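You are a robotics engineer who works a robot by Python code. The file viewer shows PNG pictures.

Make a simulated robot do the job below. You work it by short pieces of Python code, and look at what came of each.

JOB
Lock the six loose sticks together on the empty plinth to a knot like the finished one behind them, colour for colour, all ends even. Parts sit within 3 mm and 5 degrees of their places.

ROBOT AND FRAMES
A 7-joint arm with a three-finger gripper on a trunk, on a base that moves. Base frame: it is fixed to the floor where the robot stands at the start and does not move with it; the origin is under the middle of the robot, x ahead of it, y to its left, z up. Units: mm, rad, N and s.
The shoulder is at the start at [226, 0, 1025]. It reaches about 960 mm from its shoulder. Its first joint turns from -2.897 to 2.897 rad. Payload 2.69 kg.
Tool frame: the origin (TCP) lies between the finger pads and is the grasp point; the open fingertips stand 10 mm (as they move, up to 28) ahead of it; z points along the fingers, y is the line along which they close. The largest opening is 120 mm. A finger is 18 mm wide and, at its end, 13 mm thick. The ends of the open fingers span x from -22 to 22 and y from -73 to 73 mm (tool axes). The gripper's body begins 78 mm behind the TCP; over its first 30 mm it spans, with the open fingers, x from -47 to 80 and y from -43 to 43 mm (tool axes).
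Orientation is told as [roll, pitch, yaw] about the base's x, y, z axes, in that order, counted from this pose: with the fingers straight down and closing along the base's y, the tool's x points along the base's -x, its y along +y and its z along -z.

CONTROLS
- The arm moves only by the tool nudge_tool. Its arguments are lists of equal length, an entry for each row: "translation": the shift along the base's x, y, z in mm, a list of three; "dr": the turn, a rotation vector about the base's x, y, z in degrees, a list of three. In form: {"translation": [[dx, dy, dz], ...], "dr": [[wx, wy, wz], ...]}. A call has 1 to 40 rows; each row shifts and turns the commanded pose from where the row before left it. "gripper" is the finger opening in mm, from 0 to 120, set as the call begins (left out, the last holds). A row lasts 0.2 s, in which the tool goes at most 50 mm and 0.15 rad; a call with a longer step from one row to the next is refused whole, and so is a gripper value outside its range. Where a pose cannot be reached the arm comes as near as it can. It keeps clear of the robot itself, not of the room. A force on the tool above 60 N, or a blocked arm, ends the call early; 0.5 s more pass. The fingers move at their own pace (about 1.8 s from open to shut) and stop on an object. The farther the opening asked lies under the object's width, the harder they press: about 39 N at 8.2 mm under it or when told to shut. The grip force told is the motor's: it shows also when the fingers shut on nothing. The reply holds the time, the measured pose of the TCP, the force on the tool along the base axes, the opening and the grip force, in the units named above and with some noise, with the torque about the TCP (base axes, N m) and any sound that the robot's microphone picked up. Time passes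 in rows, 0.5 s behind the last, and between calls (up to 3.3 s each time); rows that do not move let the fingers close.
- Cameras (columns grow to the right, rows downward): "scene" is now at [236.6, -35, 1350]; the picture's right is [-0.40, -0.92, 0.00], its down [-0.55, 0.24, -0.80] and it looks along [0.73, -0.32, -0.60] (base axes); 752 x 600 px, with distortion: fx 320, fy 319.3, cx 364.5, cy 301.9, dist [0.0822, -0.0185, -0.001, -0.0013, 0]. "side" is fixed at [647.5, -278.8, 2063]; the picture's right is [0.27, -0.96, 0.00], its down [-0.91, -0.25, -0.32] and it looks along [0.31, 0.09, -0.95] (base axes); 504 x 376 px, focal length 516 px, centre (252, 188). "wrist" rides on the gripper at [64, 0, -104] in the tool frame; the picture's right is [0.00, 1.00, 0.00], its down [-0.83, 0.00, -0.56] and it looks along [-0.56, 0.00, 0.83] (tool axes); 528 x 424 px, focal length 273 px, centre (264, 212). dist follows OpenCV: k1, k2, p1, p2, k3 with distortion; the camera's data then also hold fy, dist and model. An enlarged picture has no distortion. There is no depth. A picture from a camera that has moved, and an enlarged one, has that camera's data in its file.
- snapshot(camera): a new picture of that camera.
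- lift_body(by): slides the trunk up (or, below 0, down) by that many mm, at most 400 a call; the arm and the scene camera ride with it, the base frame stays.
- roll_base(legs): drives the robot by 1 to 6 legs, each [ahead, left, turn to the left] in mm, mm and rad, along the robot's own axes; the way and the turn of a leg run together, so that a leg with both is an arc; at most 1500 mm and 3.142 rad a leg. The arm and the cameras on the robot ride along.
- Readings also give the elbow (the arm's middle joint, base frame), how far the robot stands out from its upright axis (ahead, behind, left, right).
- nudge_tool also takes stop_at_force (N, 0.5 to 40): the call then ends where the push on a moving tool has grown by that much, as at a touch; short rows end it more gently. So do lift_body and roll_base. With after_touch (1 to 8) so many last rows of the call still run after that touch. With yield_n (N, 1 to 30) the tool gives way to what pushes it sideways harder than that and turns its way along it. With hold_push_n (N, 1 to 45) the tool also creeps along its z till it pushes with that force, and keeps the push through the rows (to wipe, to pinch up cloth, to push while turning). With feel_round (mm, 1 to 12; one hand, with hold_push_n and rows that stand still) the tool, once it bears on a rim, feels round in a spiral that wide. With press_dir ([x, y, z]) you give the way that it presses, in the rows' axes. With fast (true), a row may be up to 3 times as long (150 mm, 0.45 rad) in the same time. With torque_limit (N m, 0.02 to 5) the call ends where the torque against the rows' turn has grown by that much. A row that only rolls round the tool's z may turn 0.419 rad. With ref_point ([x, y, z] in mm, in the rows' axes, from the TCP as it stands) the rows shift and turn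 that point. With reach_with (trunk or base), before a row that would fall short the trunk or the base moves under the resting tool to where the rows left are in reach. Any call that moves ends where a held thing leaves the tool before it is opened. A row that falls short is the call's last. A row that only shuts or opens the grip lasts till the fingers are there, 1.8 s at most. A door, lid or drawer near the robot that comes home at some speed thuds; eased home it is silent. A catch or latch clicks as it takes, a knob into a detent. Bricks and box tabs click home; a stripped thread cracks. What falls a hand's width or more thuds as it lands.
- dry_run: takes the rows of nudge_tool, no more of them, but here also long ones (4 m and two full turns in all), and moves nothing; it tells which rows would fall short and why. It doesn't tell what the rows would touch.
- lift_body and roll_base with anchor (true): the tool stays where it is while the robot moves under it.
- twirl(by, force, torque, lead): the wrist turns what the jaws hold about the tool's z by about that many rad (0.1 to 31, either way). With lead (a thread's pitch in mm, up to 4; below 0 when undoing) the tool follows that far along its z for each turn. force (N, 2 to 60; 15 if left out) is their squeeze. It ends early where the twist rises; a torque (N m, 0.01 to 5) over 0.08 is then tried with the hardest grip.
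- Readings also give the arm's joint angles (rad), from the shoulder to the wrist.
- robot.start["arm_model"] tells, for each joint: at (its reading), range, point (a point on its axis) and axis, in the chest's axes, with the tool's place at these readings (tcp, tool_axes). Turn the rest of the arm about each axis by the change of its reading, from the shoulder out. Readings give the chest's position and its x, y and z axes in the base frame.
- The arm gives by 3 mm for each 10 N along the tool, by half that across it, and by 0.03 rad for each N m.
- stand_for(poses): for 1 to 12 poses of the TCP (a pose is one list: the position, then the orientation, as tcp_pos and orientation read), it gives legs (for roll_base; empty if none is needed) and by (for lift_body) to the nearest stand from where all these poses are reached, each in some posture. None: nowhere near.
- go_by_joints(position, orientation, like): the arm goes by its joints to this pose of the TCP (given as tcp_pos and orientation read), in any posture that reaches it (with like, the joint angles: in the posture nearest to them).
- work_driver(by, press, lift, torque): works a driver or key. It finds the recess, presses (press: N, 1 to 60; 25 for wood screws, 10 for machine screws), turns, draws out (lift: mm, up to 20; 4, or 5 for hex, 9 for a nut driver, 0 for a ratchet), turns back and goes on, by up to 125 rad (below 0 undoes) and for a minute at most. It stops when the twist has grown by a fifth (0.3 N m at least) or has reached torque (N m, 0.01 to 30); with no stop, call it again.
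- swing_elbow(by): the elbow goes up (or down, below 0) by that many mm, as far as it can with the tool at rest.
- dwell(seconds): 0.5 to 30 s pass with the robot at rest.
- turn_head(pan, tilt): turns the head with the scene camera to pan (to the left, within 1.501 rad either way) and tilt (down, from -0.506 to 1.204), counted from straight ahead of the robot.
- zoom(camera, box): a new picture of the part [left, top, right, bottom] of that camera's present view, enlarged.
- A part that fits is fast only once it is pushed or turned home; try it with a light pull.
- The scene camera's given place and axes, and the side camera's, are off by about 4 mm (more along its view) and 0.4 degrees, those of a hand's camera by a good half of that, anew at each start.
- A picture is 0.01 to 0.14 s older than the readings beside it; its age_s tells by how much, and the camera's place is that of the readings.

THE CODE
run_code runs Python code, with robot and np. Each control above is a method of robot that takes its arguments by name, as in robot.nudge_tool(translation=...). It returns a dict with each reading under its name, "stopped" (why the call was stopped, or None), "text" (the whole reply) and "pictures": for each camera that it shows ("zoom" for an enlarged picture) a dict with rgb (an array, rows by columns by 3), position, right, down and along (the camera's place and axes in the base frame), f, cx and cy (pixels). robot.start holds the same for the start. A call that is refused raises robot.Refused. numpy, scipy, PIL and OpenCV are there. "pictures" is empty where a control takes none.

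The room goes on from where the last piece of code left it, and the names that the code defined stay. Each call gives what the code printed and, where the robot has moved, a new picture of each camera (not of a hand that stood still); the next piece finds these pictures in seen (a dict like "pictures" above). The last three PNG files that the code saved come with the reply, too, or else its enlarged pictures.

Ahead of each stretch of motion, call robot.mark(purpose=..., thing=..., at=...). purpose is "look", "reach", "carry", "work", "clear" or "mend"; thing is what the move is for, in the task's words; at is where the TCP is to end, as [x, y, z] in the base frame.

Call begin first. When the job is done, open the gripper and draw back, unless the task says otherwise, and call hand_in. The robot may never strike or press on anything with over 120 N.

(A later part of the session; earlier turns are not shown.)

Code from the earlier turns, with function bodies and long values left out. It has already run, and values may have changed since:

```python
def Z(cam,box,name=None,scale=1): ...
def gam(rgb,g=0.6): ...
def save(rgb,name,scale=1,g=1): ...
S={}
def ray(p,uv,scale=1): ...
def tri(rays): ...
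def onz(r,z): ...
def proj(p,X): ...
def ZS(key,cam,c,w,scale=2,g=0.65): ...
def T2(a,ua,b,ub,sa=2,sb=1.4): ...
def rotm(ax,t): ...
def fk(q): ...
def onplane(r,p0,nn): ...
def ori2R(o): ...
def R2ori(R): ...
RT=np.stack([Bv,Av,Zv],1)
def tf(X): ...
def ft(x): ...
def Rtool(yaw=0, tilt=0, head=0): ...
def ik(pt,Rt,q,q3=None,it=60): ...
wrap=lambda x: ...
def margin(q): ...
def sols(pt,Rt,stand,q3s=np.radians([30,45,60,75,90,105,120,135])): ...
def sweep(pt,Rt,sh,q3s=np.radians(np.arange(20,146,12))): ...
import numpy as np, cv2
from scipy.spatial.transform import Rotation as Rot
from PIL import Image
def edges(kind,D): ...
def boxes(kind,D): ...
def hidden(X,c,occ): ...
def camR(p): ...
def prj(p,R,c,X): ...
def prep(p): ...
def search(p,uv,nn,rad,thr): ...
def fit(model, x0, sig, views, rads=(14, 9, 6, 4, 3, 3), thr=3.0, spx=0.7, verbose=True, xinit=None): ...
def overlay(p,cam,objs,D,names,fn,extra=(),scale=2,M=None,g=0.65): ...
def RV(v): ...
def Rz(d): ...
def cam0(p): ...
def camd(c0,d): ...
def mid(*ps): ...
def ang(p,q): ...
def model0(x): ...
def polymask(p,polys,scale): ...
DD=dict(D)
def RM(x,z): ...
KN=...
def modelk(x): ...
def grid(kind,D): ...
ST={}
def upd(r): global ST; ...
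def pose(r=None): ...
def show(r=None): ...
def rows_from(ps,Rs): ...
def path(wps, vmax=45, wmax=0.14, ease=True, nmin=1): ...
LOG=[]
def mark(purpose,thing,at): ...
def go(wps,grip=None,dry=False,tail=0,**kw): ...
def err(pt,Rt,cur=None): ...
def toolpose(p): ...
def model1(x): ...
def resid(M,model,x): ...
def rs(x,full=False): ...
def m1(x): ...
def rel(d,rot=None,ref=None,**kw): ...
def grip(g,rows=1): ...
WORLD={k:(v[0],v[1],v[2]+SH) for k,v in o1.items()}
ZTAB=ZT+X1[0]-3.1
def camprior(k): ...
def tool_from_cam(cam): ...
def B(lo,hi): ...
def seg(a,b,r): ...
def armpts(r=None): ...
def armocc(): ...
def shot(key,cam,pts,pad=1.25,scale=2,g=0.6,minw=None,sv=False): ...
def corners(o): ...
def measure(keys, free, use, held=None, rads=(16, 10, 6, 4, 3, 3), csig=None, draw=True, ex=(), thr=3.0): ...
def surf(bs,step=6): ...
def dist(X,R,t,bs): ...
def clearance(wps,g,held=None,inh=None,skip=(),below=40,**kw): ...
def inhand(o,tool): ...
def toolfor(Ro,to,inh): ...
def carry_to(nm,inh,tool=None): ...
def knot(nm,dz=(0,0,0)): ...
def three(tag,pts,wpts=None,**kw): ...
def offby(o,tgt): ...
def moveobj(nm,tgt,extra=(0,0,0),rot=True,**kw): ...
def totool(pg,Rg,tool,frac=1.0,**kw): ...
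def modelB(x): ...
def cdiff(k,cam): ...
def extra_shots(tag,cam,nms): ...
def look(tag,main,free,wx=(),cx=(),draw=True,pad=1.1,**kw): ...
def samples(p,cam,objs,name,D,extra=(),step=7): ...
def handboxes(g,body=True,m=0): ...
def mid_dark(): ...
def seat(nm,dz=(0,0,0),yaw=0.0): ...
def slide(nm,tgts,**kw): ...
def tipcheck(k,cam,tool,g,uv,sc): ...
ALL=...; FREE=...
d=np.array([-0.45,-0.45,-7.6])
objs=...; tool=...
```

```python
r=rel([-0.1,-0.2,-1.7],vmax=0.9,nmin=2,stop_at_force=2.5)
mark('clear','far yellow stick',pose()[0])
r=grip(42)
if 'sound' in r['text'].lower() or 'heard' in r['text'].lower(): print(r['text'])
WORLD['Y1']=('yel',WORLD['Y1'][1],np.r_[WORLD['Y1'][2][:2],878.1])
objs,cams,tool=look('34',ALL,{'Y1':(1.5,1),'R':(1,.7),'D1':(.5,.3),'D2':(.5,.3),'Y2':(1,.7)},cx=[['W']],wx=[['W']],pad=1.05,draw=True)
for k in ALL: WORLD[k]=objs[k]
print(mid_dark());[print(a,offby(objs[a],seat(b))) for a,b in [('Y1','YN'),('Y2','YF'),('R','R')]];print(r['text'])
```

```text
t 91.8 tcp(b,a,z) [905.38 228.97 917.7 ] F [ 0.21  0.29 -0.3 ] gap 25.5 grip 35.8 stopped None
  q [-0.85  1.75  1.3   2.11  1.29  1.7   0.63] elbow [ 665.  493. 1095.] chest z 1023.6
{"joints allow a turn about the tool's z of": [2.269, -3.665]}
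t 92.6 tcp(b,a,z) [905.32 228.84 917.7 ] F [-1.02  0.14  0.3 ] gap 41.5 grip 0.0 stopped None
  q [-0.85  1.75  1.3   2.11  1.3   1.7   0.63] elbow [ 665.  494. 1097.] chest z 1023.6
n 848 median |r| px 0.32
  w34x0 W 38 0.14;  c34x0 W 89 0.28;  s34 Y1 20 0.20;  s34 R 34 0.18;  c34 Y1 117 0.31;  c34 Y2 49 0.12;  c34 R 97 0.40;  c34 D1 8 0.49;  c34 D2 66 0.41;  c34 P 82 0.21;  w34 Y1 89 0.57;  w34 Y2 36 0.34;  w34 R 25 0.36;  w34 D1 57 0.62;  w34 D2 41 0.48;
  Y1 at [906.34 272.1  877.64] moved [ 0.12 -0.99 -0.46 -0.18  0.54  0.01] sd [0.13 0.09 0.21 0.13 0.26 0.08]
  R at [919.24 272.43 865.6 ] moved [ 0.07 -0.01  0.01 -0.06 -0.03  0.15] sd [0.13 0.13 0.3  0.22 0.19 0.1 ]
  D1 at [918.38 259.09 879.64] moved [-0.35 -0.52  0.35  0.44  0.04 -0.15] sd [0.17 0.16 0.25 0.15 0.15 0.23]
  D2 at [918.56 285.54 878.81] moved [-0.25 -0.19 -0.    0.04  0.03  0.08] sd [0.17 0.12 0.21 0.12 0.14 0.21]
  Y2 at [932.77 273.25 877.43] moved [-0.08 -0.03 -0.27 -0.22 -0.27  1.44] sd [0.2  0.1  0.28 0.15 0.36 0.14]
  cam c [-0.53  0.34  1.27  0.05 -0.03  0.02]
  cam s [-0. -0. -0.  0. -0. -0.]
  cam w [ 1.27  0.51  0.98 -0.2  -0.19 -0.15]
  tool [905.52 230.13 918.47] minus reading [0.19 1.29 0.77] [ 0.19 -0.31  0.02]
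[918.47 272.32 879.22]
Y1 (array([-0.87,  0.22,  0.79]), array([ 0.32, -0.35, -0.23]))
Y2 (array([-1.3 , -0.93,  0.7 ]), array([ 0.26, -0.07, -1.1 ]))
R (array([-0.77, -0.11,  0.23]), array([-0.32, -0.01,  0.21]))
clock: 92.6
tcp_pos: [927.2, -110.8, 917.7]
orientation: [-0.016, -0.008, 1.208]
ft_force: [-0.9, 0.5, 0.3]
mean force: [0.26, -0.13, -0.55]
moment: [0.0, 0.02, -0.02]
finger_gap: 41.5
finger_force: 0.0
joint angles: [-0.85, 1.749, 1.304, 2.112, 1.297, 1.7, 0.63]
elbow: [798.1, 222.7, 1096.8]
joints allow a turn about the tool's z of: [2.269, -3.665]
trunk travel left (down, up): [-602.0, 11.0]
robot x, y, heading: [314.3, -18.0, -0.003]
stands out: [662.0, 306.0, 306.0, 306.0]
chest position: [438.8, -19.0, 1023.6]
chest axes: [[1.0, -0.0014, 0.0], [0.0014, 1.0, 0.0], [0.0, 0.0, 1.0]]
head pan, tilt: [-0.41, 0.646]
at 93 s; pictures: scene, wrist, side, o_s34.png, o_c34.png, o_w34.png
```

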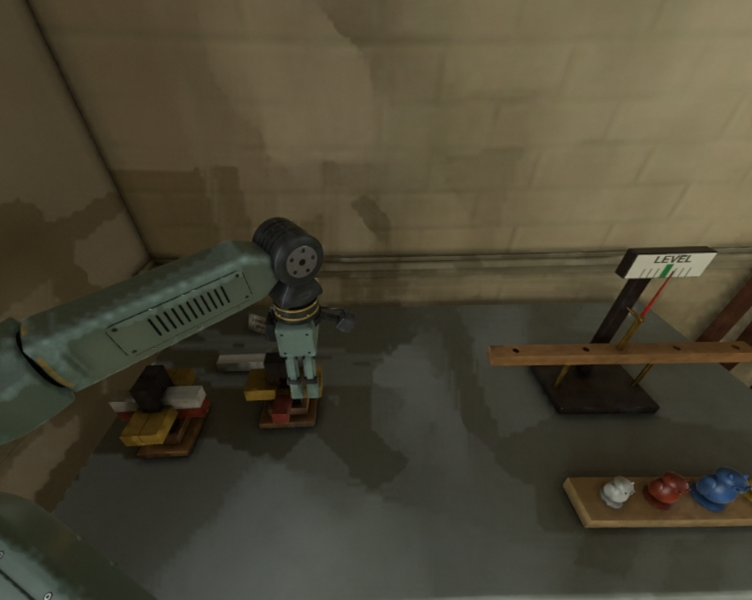

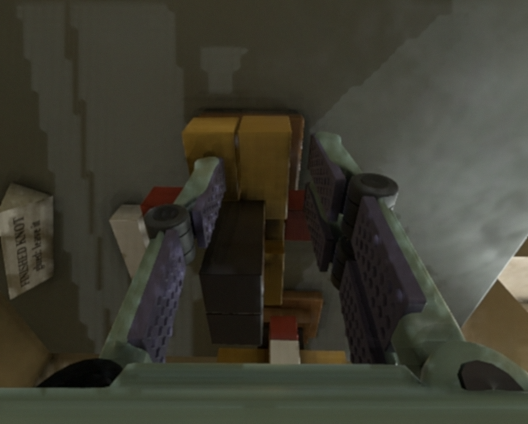

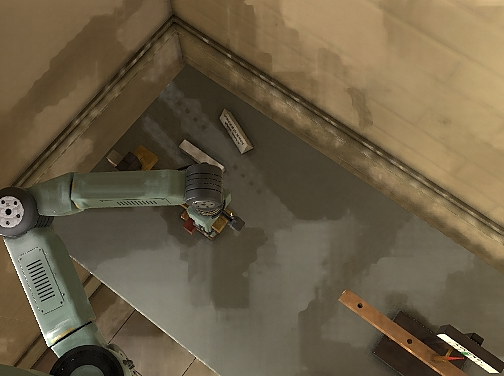

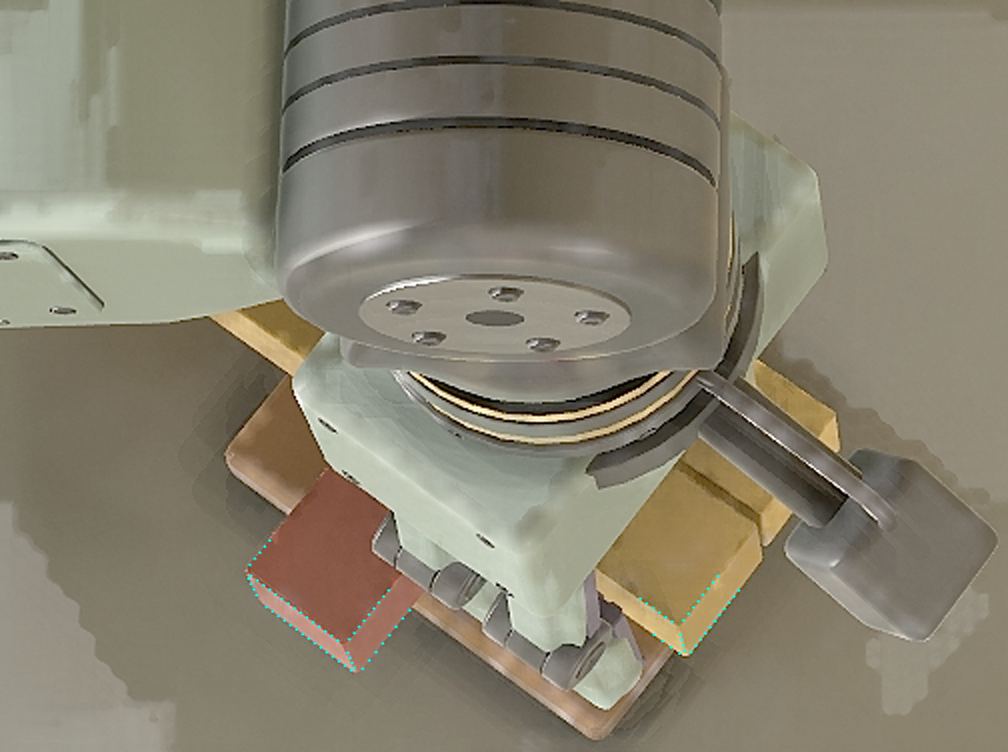

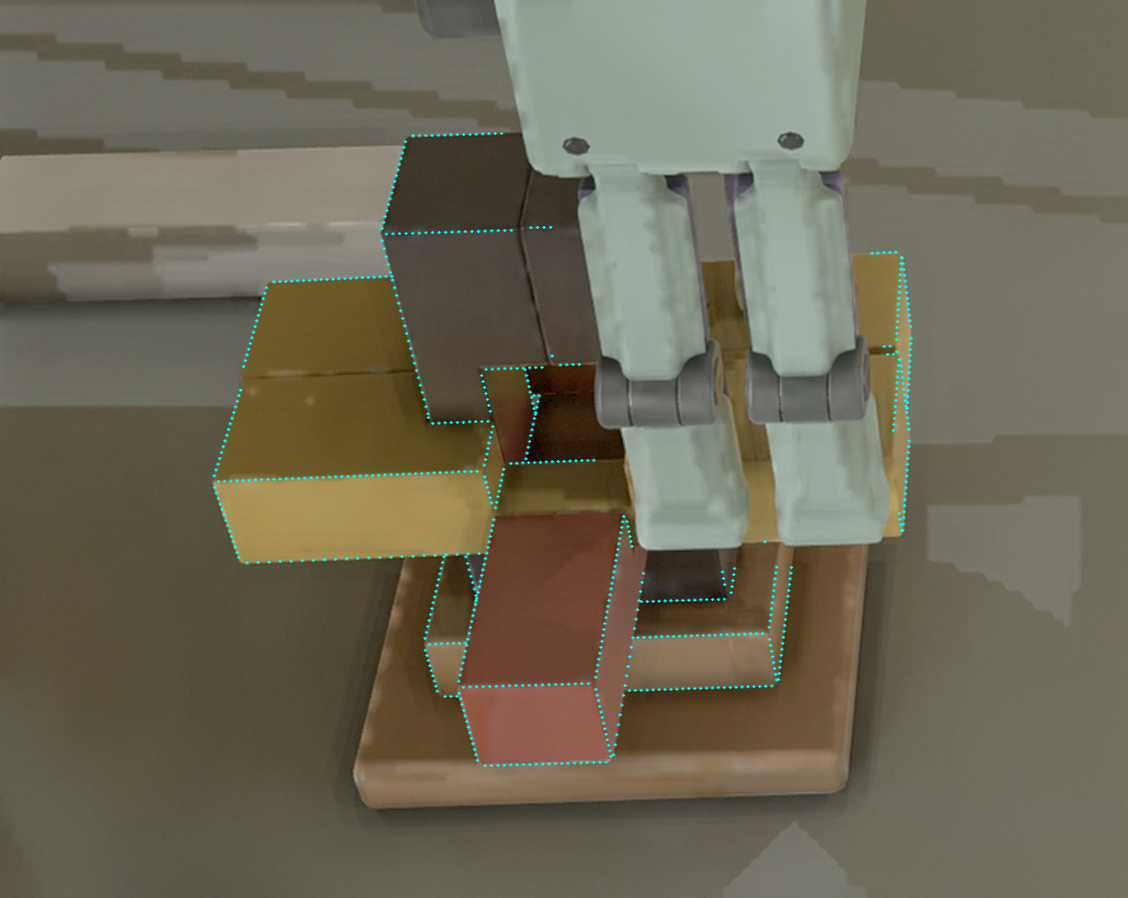

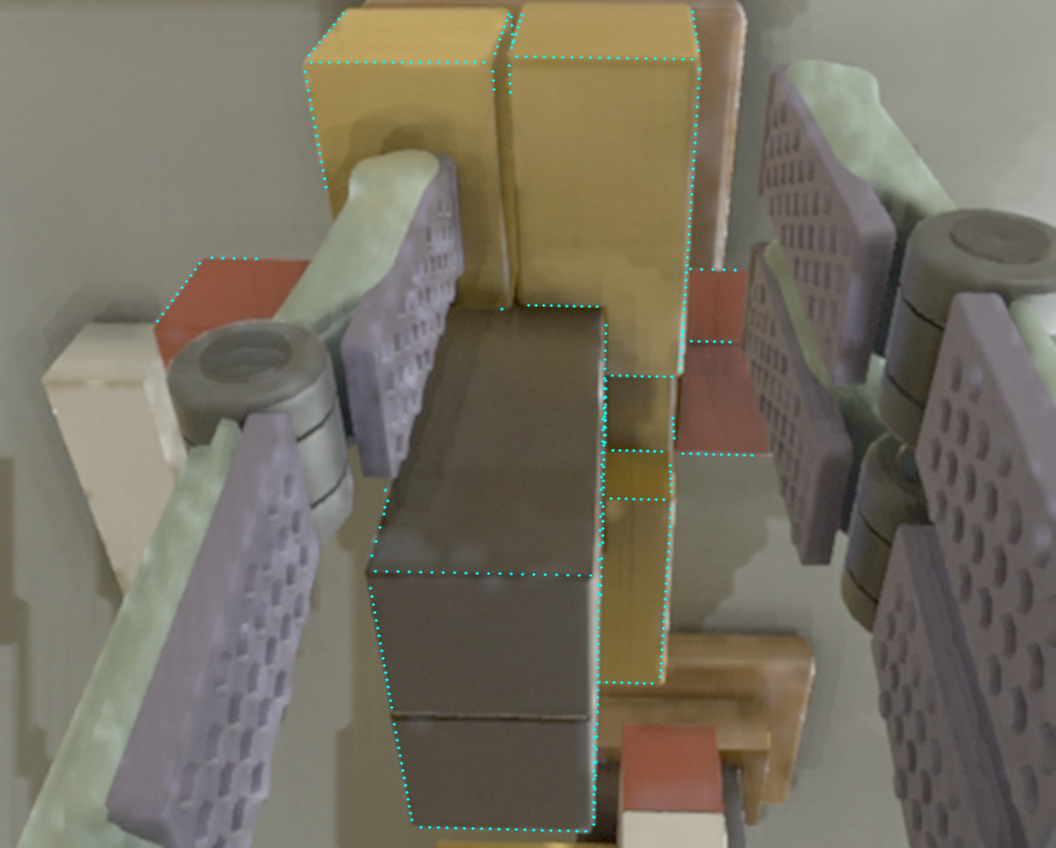

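```python
kind,Ro,to=WORLD['W'];yaw=np.degrees(np.arctan2(Ro[1,0],Ro[0,0]));print(yaw)
Rg=Rtool(yaw+180);tipc=to+Ro[:,0]*53;tipc[2]=ZTAB+7.5
pg=tipc-27.7*Rg[:,2];pre=pg-40*Rg[:,2];print(pg,pre)
p0,R0_=pose()
wps=[(p0,R0_),(p0+[0,-8,16],R0_),([925,200,948],R0_),([1005,215,945],Rg),([1036,295,915],Rg),(pre,Rg)]
clearance(wps+[(pg,Rg)],42,below=40);t=go(wps,dry=True,vmax=34)
```

```text
-90.15453938593788
[1033.1   322.8   835.16] [1033.1   322.8   875.16]
  clear hand ['D1 7.9@0/32', 'D2 30.7@0/32', 'R 14.1@0/32', 'W 8.7@31/32', 'Y1 7.9@0/32', 'Y2 -0.3@0/32', 'sign 28.2@32/32', 'plinthbase 39.2@32/32']
10 rows: every row is in reach
at 93 s; pictures: scene, wrist, side
```

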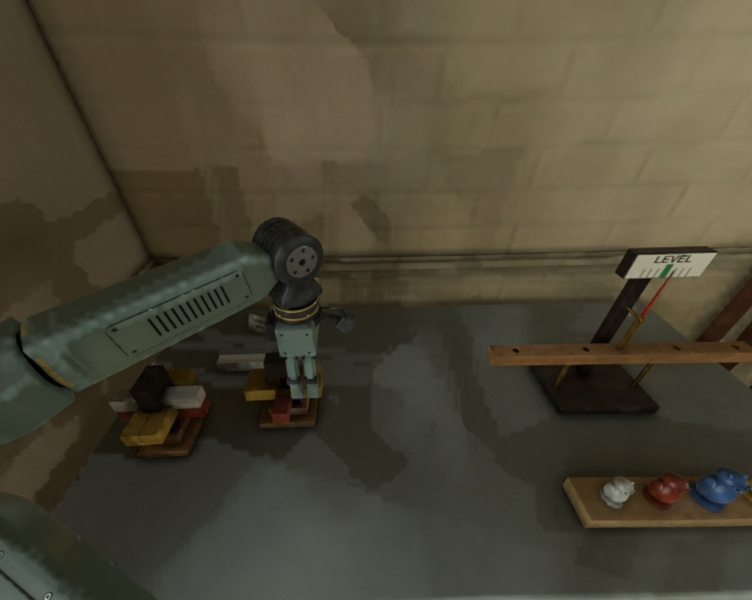

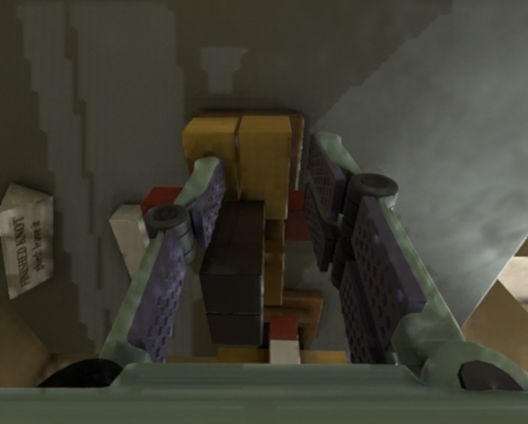

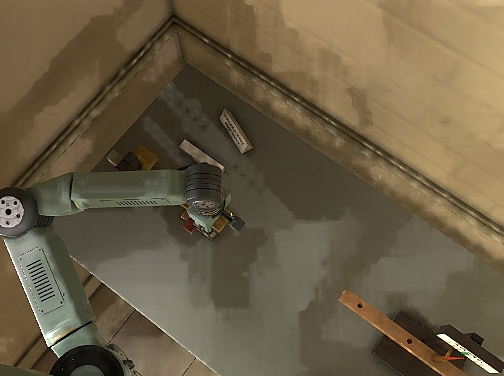

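```python
p1=p0+[0,0,10]
wps=[(p1,R0_),(p0+[1,-8,22],R0_),([925,200,948],R0_),([1005,215,945],Rg),([1036,295,915],Rg),(pre,Rg)]
clearance(wps,42,below=25)
ps,Rs=path(wps,vmax=34);tr,dr=rows_from(np.r_[[p0],ps],np.r_[[R0_],Rs])
mark('reach','white key stick',pre)
r=upd(robot.nudge_tool(translation=tr,dr=dr));LOG.append(r);show();err(pre,Rg)
objs,cams,tool=look('35',['W'],{'W':([.3,.3,.05],[.03,.03,.2])},cx=[ALL],pad=1.3,draw=False);toolW=tool;WORLD['W']=objs['W']
_=overlay(S['w35'],cams['w35'],objs,DD,['W'],'o_w35',g=0.6,scale=1.5)
KP=np.concatenate([corners(WORLD[q]) for q in ALL])
shot('s35k','side',KP,pad=1.05);shot('c35k','scene',KP,pad=1.05);shot('w35k','wrist',KP,pad=1.05)
for nm in ('D1','D2'): WORLD[nm]=('notch',knot({'D1':'DR','D2':'DL'}[nm])[0],np.r_[WORLD[nm][2][:2],878.9])
objs,cams,_=measure(['w35','c35','w35k','s35k','c35k'],{'Y1':(1,.5),'Y2':(1,.5),'R':(.5,.3),'D1':([.5,.5,.2],[.2,.2,.5]),'D2':([.5,.5,.2],[.2,.2,.5])},{'w35':['W'],'c35':['W'],'w35k':ALL,'s35k':ALL,'c35k':ALL},draw=False)
for k in ALL: WORLD[k]=objs[k]
print(mid_dark());[print(a,offby(objs[a],seat(b))) for a,b in [('Y1','YN'),('Y2','YF'),('R','R'),('D1','DR'),('D2','DL')]]
_=overlay(S['c35k'],cams['c35k'],objs,DD,ALL,'o_c35k',scale=1.5,g=0.6);_=overlay(S['s35k'],cams['s35k'],objs,DD,ALL,'o_s35k',g=0.6)
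```

```text
clear hand ['D1 7.8@0/27', 'R 16.4@24/27', 'W 23.7@27/27', 'Y1 12.4@0/27', 'Y2 9.7@0/27']
t 95.3 tcp(b,a,z) [1032.73  323.59  875.4 ] F [-0.42  0.27 -0.2 ] gap 41.5 grip 0.0 stopped None
  q [-0.72  1.69  1.46  1.61  1.44  1.67  1.04] elbow [ 704.  476. 1072.] chest z 1023.6
  off target [-0.37  0.79  0.24] [-0.17  0.12 -0.09]
n 837 median |r| px 0.35
  c35x0 Y1 187 0.31;  c35x0 Y2 67 0.15;  c35x0 R 105 0.47;  c35x0 D1 78 1.54;  c35x0 D2 67 0.32;  c35x0 P 88 0.22;  s35 W 23 0.16;  c35 W 99 0.18;  w35 W 123 0.59;
  W at [1033.2   375.84  812.56] moved [-0.04  0.04  0.   -0.01 -0.    0.03] sd [0.13 0.11 0.05 0.03 0.03 0.11]
  cam c [-0.23 -0.07  1.45  0.01 -0.06  0.02]
  cam s [-0. -0. -0.  0. -0. -0.]
  cam w [-1.19 -0.56  2.65 -0.37 -0.05 -0.07]
  tool [1033.22  324.42  875.01] minus reading [ 0.49  0.83 -0.39] [ 0.32 -0.18  0.03]
n 1441 median |r| px 0.33
  w35 W 123 0.61;  c35 W 98 0.25;  w35k Y2 66 0.39;  w35k R 89 0.56;  w35k D2 7 0.20;  w35k P 32 0.66;  s35k Y1 135 0.21;  s35k Y2 71 0.36;  s35k R 107 0.22;  s35k D1 43 0.38;  s35k D2 38 0.19;  s35k P 31 0.20;  c35k Y1 190 0.27;  c35k Y2 75 0.27;  c35k R 106 0.45;  c35k D1 75 0.39;  c35k D2 67 0.34;  c35k P 88 0.22;
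  Y1 at [906.1  272.09 877.95] moved [-0.24 -0.01  0.32  0.17  0.08  0.3 ] sd [0.1  0.07 0.17 0.12 0.2  0.07]
  Y2 at [932.56 273.3  877.82] moved [-0.21  0.05  0.4   0.24  0.25  0.2 ] sd [0.08 0.07 0.13 0.12 0.26 0.08]
  R at [919.37 272.45 865.56] moved [ 0.13  0.01 -0.04 -0.02 -0.18 -0.18] sd [0.09 0.06 0.16 0.16 0.13 0.05]
  D1 at [918.74 259.64 878.92] moved [ 0.35  0.55  0.02  0.01 -0.05  0.27] sd [0.16 0.12 0.15 0.11 0.14 0.24]
  D2 at [918.84 285.66 878.89] moved [ 0.28  0.12 -0.01  0.15 -0.09  0.54] sd [0.13 0.08 0.15 0.08 0.12 0.27]
  cam c [-0.81 -0.2   0.83  0.02 -0.01 -0.03]
  cam s [-0.   -0.    0.01  0.    0.    0.  ]
  cam w [-0.43 -0.11  2.11 -0.26 -0.26  0.04]
  tool [1032.9   324.31  875.58] minus reading [0.17 0.72 0.18] [ 0.21 -0.3  -0.18]
[918.79 272.65 878.9 ]
Y1 (array([-0.31,  0.56,  0.15]), array([ 0.15, -0.43, -0.52]))
Y2 (array([-0.78, -0.65, -0.02]), array([ 0.02, -0.32, -1.3 ]))
R (array([-0.58,  0.2 , -0.06]), array([-0.3 ,  0.17,  0.39]))
D1 (array([ 0.05,  0.01, -0.02]), array([-0.01,  0.05, -0.07]))
D2 (array([-0.05, -0.01,  0.02]), array([-0.15,  0.08, -0.33]))
at 95 s; pictures: scene, wrist, side, o_w35.png, o_c35k.png, o_s35k.png
```

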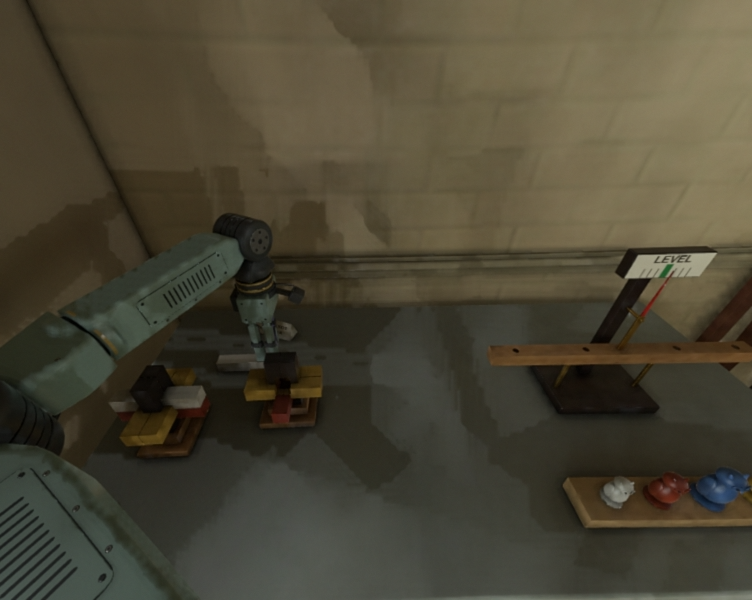

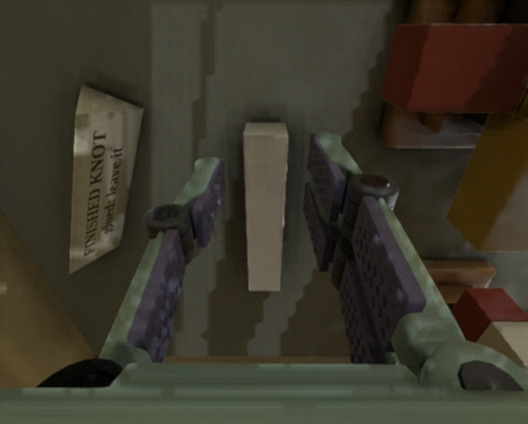

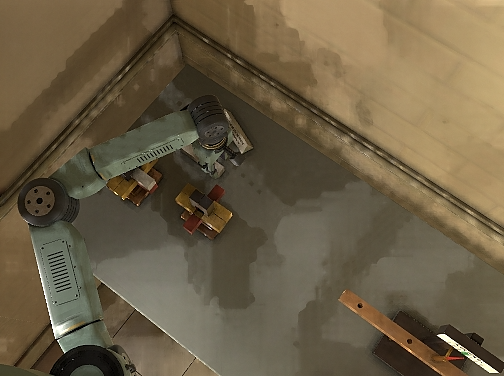

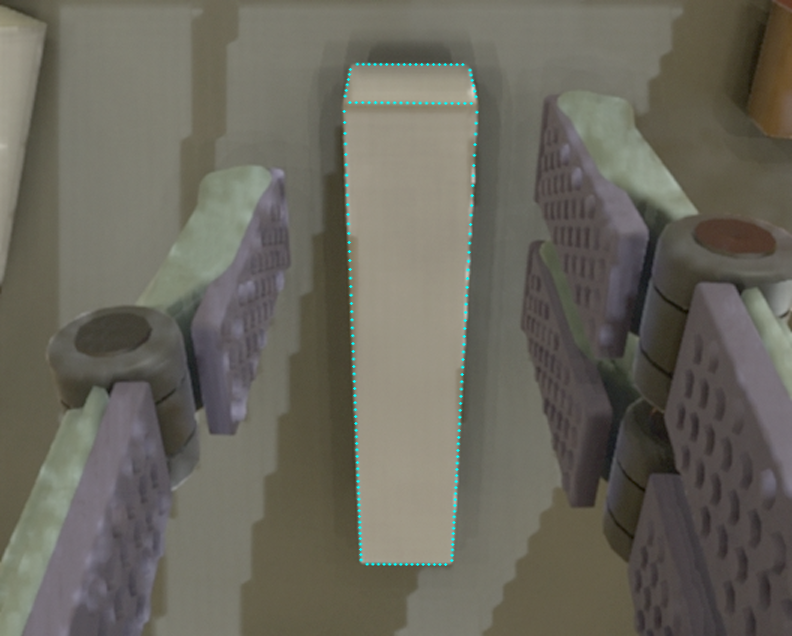

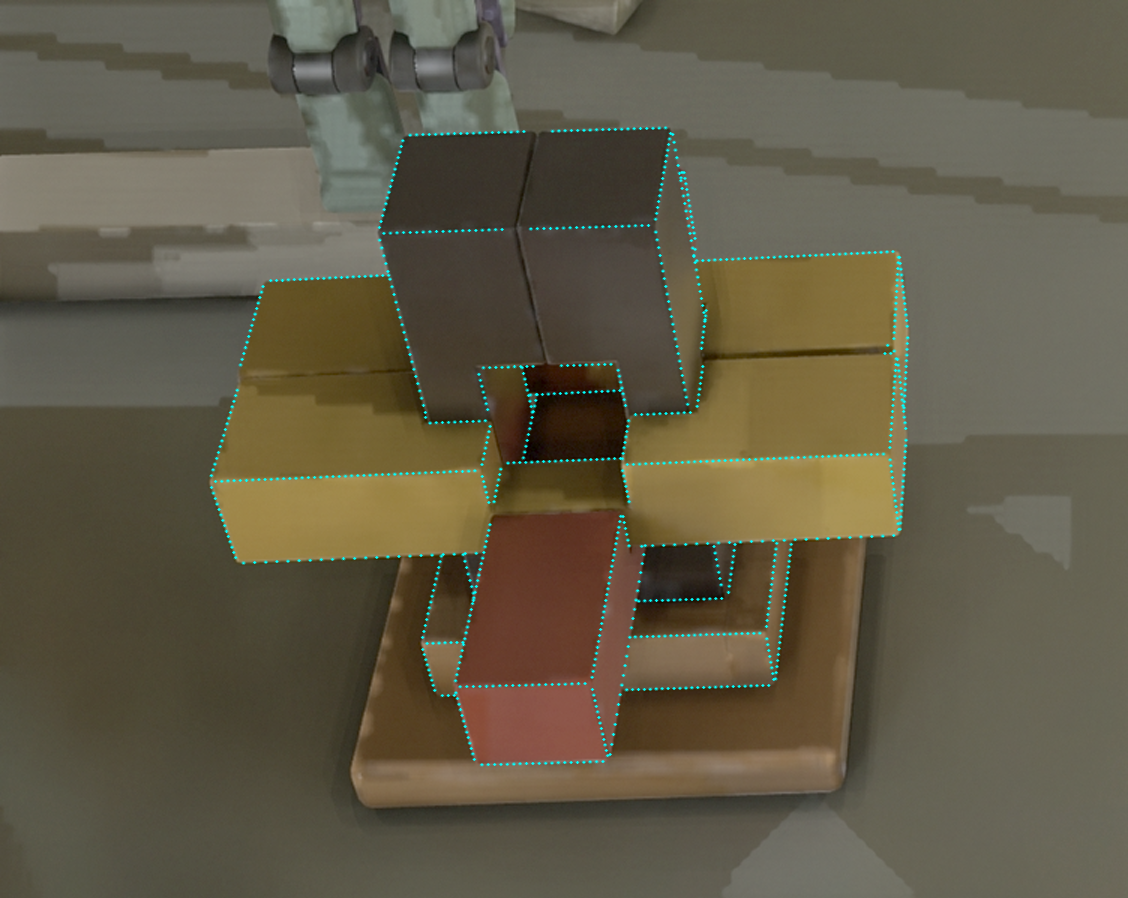

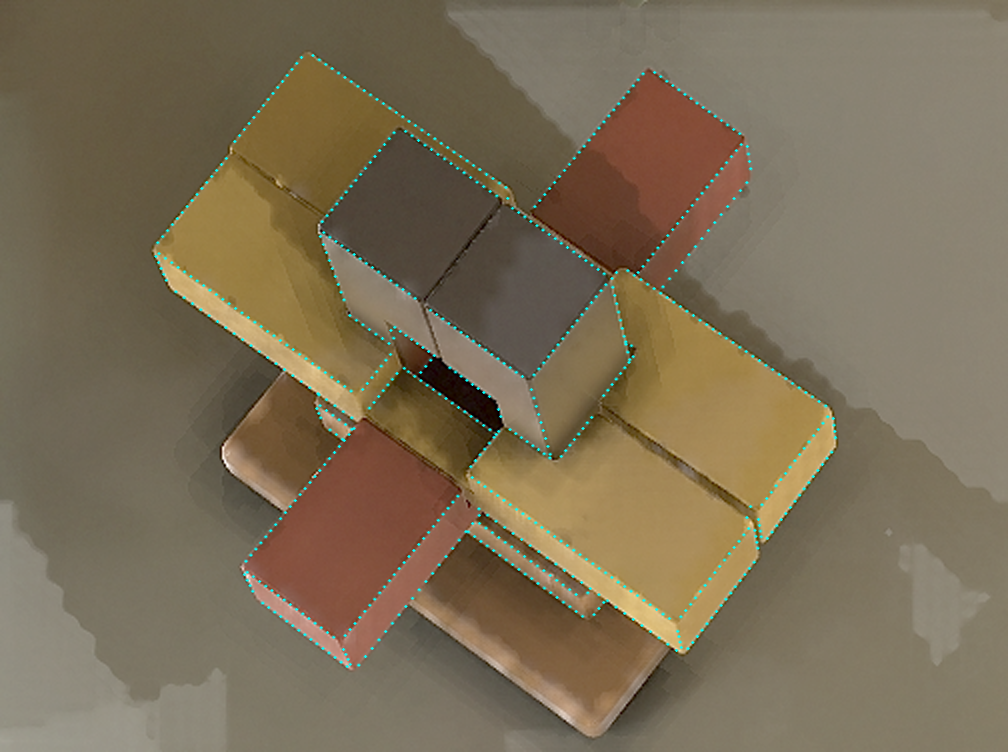

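```python
mark('reach','white key stick',pg)
r=totool(pg+[0,0,-0.7],Rg,toolW,0.6,vmax=12,stop_at_force=4)
if not r['stopped']:
    grip(16)
objs,cams,tool=look('36',['W'],{'W':([1,1,.2],[.2,.3,1])},cx=[ALL],pad=1.3,draw=False)
WORLD['W']=objs['W'];INH=inhand(objs['W'],tool);print(INH)
KN['W']=('key',np.eye(3),[0,0,11.8])
Ro,to=seat('W',[65+26.5+8,0.4,4]);pT,RTl=toolfor(Ro,to,INH);print(pT,RTl)
p0,R0_=pose()
wps=[(p0,R0_),(p0+[2,-1,40],R0_),([1052,305,925],Rtool(112)),([1080,282,928],Rtool(158)),(pT+[7,0,5],Rtool(177)),(pT,RTl)]
clearance(wps,25,'W',INH,below=40);t=go(wps,dry=True,vmax=30,wmax=0.13)
save(S['w36']['rgb'],'w36',1.5,0.7)
```

```text
step [ -0.12  -1.62 -40.55] [-0.09  0.04  0.04]
t 97.4 tcp(b,a,z) [1034.08  321.75  835.1 ] F [-0.36 -0.46 -0.2 ] gap 41.5 grip 0.0 stopped None
  q [-0.72  1.64  1.52  1.63  1.49  1.62  1.03] elbow [ 708.  478. 1051.] chest z 1023.6
{"joints allow a turn about the tool's z of": [1.92, -4.014]}
t 98.4 tcp(b,a,z) [1034.08  321.75  834.9 ] F [-0.55 -0.53 -0.5 ] gap 25.8 grip 34.7 stopped None
  q [-0.72  1.64  1.52  1.63  1.5   1.62  1.03] elbow [ 708.  478. 1051.] chest z 1023.6
n 837 median |r| px 0.35
  c36x0 Y1 189 0.28;  c36x0 Y2 75 0.26;  c36x0 R 107 0.46;  c36x0 D1 75 0.39;  c36x0 D2 67 0.44;  c36x0 P 87 0.19;  s36 W 10 0.08;  c36 W 99 0.27;  w36 W 128 0.51;
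  W at [1033.98  375.94  812.66] moved [ 0.78  0.1   0.1  -0.19 -0.03  0.05] sd [0.23 0.15 0.19 0.14 0.23 0.17]
  cam c [-0.76 -0.28  0.91  0.02 -0.02 -0.02]
  cam s [-0.01 -0.   -0.    0.   -0.    0.  ]
  cam w [ 0.41 -0.83  2.82 -0.36  0.03  0.  ]
  tool [1033.74  323.39  833.73] minus reading [-0.33  1.64 -1.17] [ 0.3  -0.09  0.02]
(array([[ 1.  , -0.  , -0.01],
       [-0.  , -1.  , -0.  ],
       [-0.01,  0.  , -1.  ]]), array([-52.47,  -0.07,  21.29]))
[1070.92  272.9   915.59] [[ 1.   -0.   -0.01]
 [-0.   -1.    0.  ]
 [-0.01 -0.   -1.  ]]
  clear hand ['R 17.7@0/44', 'sign 35.6@0/44']
  clear held ['D1 22.0@44/44', 'D2 21.8@44/44', 'R 3.8@44/44', 'Y1 37.2@44/44', 'Y2 7.8@44/44']
15 rows: every row is in reach
at 98 s; pictures: scene, wrist, side, w36.png
```

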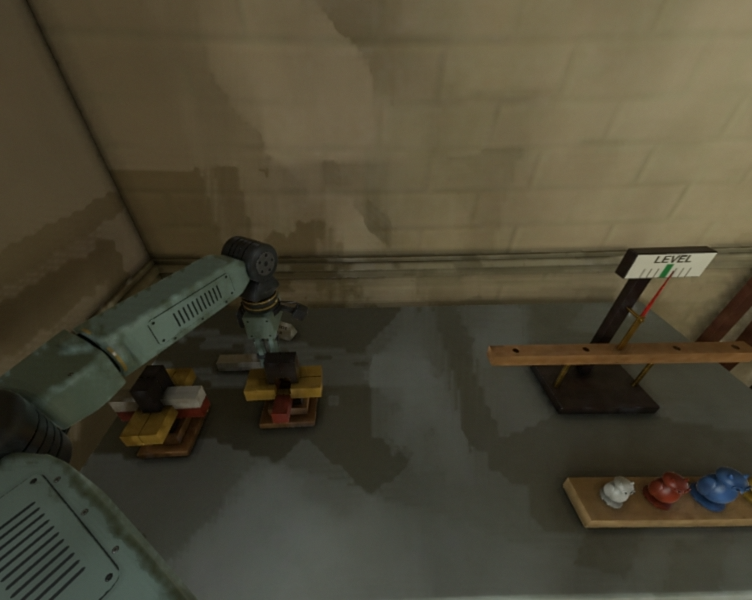

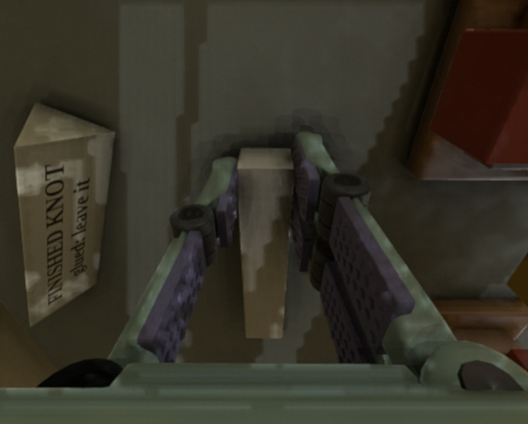

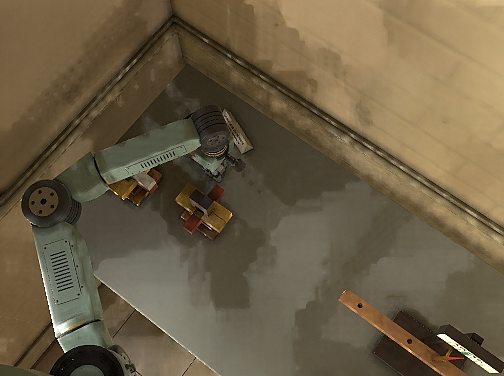

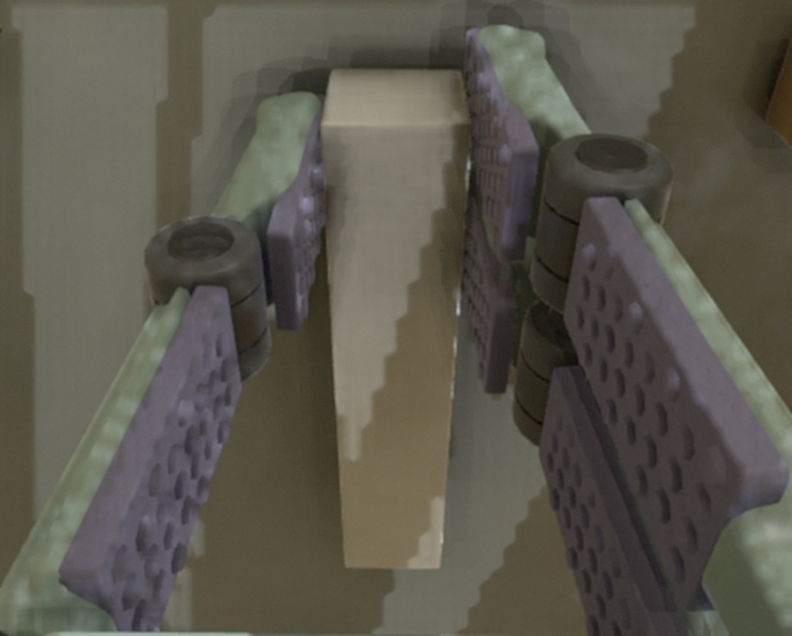

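```python
pT=pT+[0,0,1]
wps=[(p0,R0_),(p0+[2,-1,40],R0_),([1052,305,925],Rtool(112)),([1080,282,929],Rtool(158)),(pT+[7,0,5],Rtool(177)),(pT,RTl)]
mark('carry','white key stick',pT)
r=go(wps,vmax=30,wmax=0.13);err(pT,RTl);carry_to('W',INH)
A7=['W']+ALL
FREE={'R':(.3,.2),'D1':(.2,.1),'D2':(.2,.1),'Y2':(.3,.2),'Y1':(.3,.2)}
def lookW(tag,sw=(1.5,.5),free=None,draw=False):
    global objs,cams,tool
    objs,cams,tool=look(tag,A7,{'W':sw,**(free or FREE)},pad=1.05,draw=draw)
    for k in A7: WORLD[k]=objs[k]
    o=WORLD['W'];e=o[2]-65*o[1][:,0]
    print('darks',mid_dark(),'key off',offby(o,seat('W')),'lead end',e,'in hand',inhand(o,tool)[1])
    print('red top',WORLD['R'][2][2]+12.55,'Y2',WORLD['Y2'][2],'Y1',WORLD['Y1'][2])
lookW('37',(3,1),draw=True)
```

```text
t 101.9 tcp(b,a,z) [1069.07  271.34  916.3 ] F [-1.52  0.06 -0.1 ] gap 25.8 grip 34.6 stopped None
  q [-0.56  1.82  1.52  1.46  1.33  1.66 -0.55] elbow [ 749.  433. 1116.] chest z 1026.5
{"joints allow a turn about the tool's z of": [3.491, -2.618]}
  off target [-1.85 -1.55 -0.29] [-0.06 -0.1  -0.31]
n 1144 median |r| px 0.27
  s37 W 85 0.12;  s37 Y1 91 0.24;  s37 Y2 50 0.24;  s37 R 62 0.09;  s37 D1 30 0.35;  s37 D2 26 0.16;  s37 P 18 0.14;  c37 W 68 0.28;  c37 Y1 167 0.30;  c37 Y2 65 0.20;  c37 R 93 0.38;  c37 D1 66 0.42;  c37 D2 56 0.35;  c37 P 74 0.18;  w37 W 100 0.95;  w37 Y1 9 0.58;  w37 Y2 32 0.25;  w37 R 2 0.98;  w37 D1 15 0.52;  w37 D2 15 0.30;  w37 P 20 0.81;
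  W at [1016.54  272.84  893.99] moved [ 0.06  1.08 -1.33 -0.43  1.01  0.16] sd [0.15 0.12 0.23 0.31 0.16 0.12]
  R at [919.31 272.42 865.53] moved [-0.06 -0.02 -0.03 -0.07  0.05  0.03] sd [0.13 0.08 0.23 0.16 0.15 0.07]
  D1 at [918.75 259.72 878.92] moved [0.01 0.08 0.   0.06 0.03 0.03] sd [0.12 0.1  0.14 0.08 0.09 0.1 ]
  D2 at [918.75 285.67 878.91] moved [-0.09  0.01  0.03  0.01 -0.   -0.01] sd [0.12 0.09 0.14 0.08 0.09 0.1 ]
  Y2 at [932.53 273.25 877.84] moved [-0.03 -0.05  0.01 -0.07  0.01  0.  ] sd [0.1  0.08 0.13 0.12 0.19 0.11]
  Y1 at [906.17 272.12 877.77] moved [ 0.07  0.02 -0.18  0.05  0.03  0.04] sd [0.1  0.07 0.14 0.12 0.16 0.09]
  cam c [-0.55  0.3   0.56  0.07 -0.03 -0.01]
  cam s [-0.    0.01  0.   -0.   -0.   -0.  ]
  cam w [-0.39 -1.85  1.08 -0.32 -0.18 -0.17]
  tool [1069.92  272.49  915.95] minus reading [ 0.86  1.15 -0.35] [0.34 0.3  0.22]
darks [918.75 272.7  878.92] key off (array([-97.79,  -0.14,  -3.28]), array([ 0.5 , -0.91,  0.15])) lead end [951.55 273.02 895.03] in hand [-53.14  -0.07  22.56]
red top 878.0820247602404 Y2 [932.53 273.25 877.84] Y1 [906.17 272.12 877.77]
at 102 s; pictures: scene, wrist, side, o_s37.png, o_c37.png, o_w37.png
```

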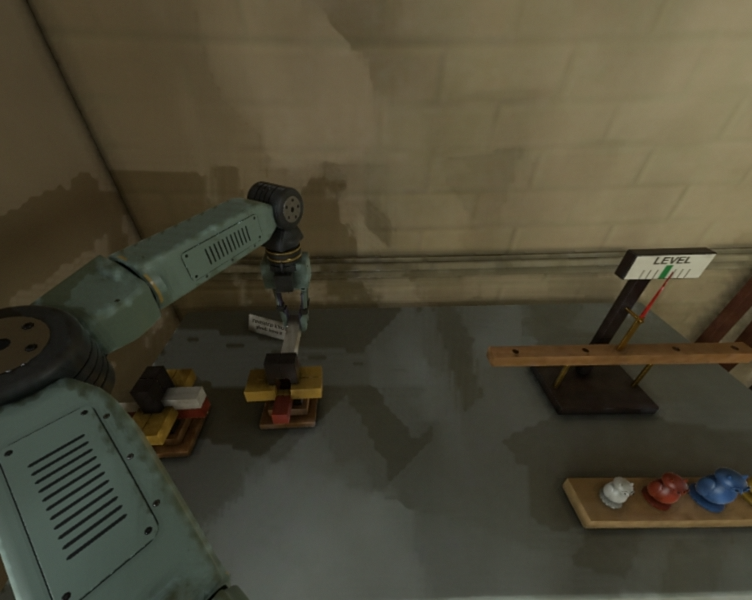

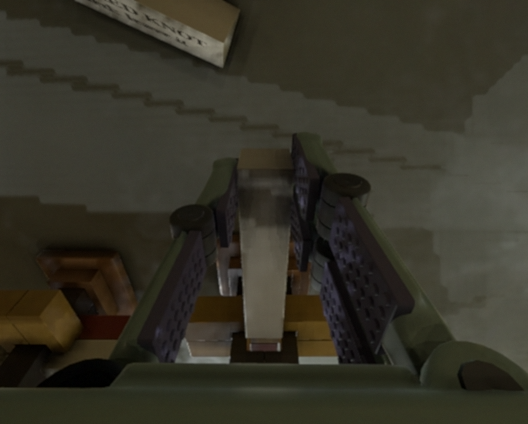

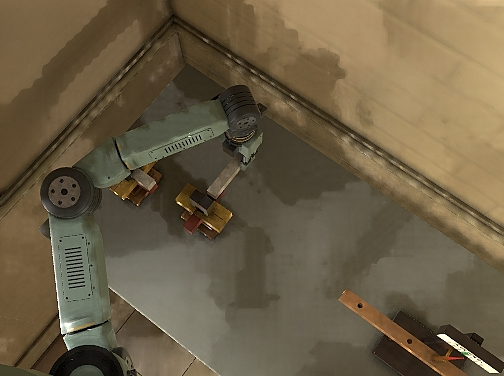

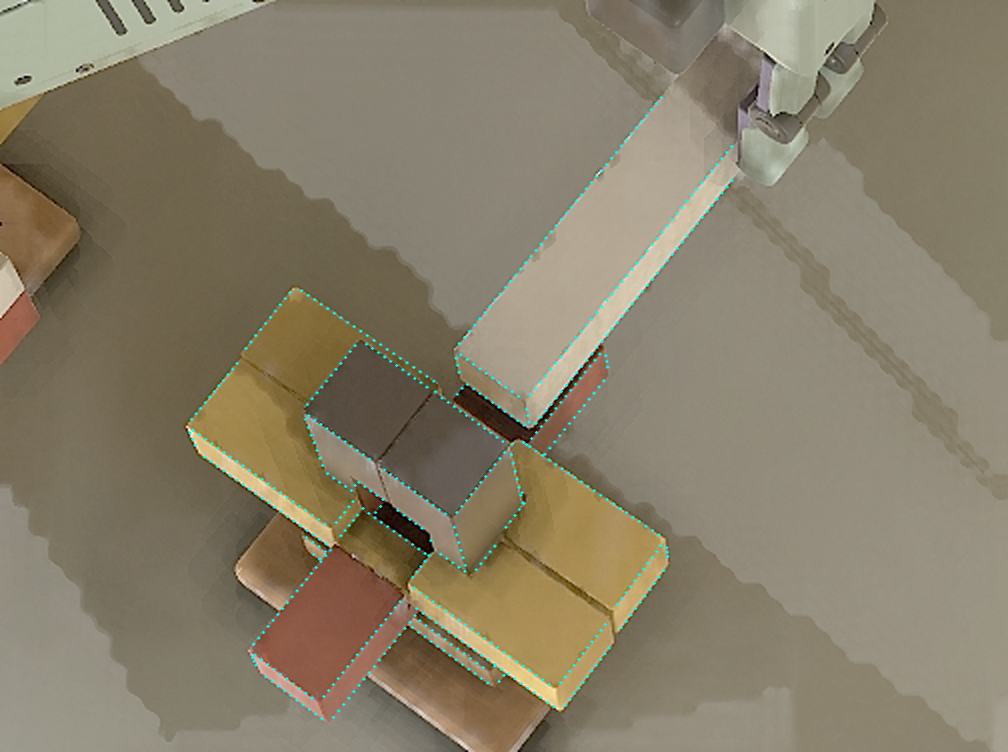

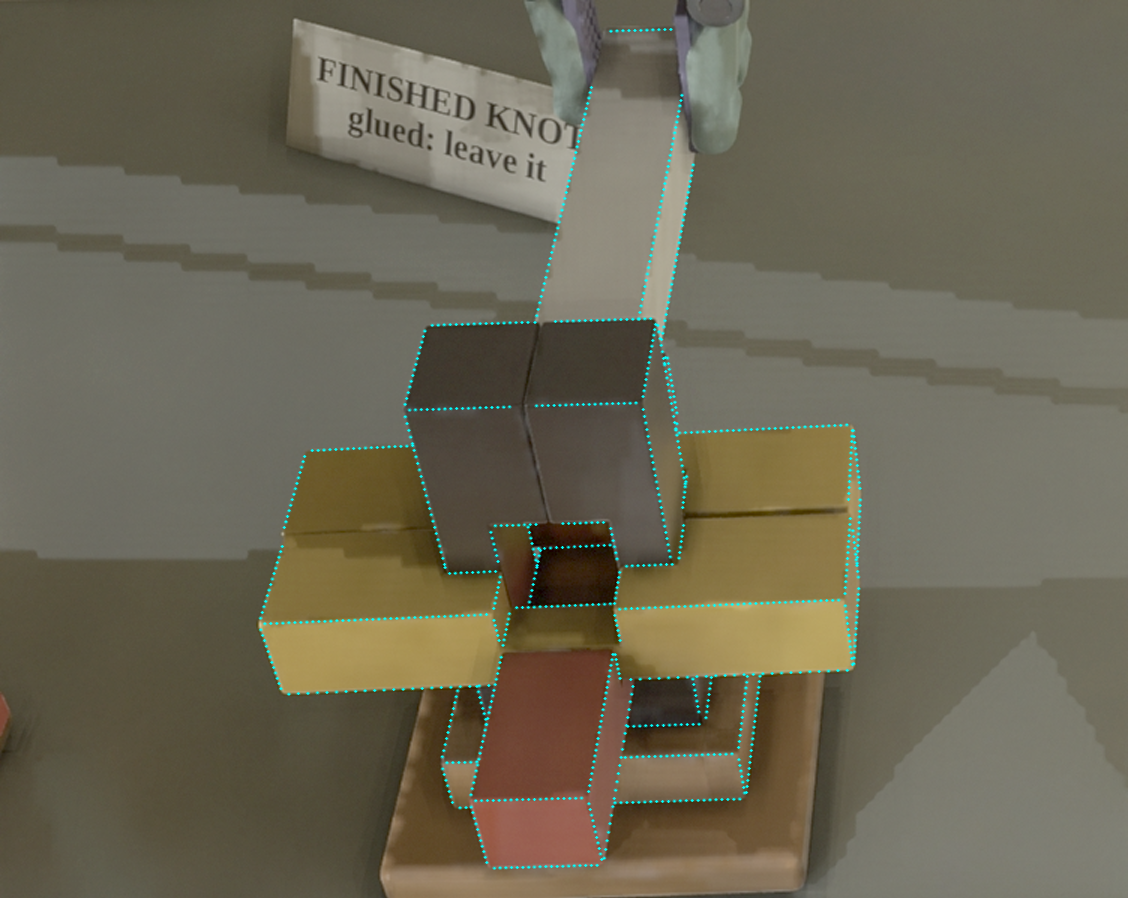

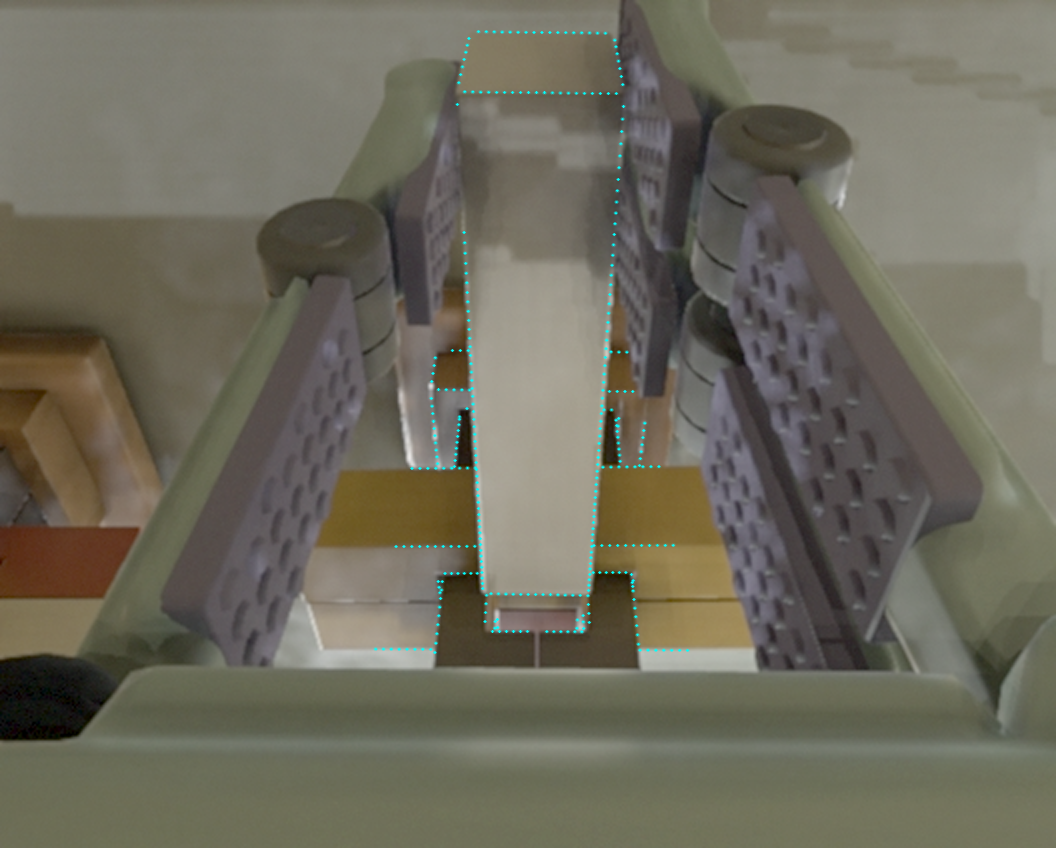

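```python
def Rfk(r):
    return RT.T@np.array(r['chest axes']).T@fk(np.array(r['joint angles']))[1]
Rp=Rot.from_matrix(np.array([pose(LOG[-2])[1],pose(LOG[-3])[1]])).mean().as_matrix()
for a,b in [(pose()[1],Rp),(Rfk(ST),Rfk(LOG[-2]))]:
    print('key turn by readings',np.degrees(Rot.from_matrix(a@b.T@Rz(-90.1)@Rz(180).T).as_rotvec()))
def common(k):
    p=S[k];A=np.array([[1000/p['f'],0,264-p['cx']*1000/p['f']],[0,1000/p['f'],330-p['cy']*1000/p['f']]]);return cv2.warpAffine(gam(p['rgb'],0.6),A,(528,900),flags=cv2.INTER_CUBIC)
Image.fromarray(np.hstack([common('w36'),common('w37')])).save('cmp.png')
e=WORLD['W'][2]-65*WORLD['W'][1][:,0]
_=shot('w37e','wrist',[e+[0,25,14],e+[0,-25,-14],e+[-25,0,15]],sv=True,minw=88)
_=shot('s37e','side',[e+[0,25,14],e+[0,-25,-14],e+[-25,0,15]],sv=True)
```

```text
key turn by readings [  0.72  -0.   179.68]
key turn by readings [  0.82  -0.   179.76]
at 102 s; pictures: cmp.png, w37e.png, s37e.png
```

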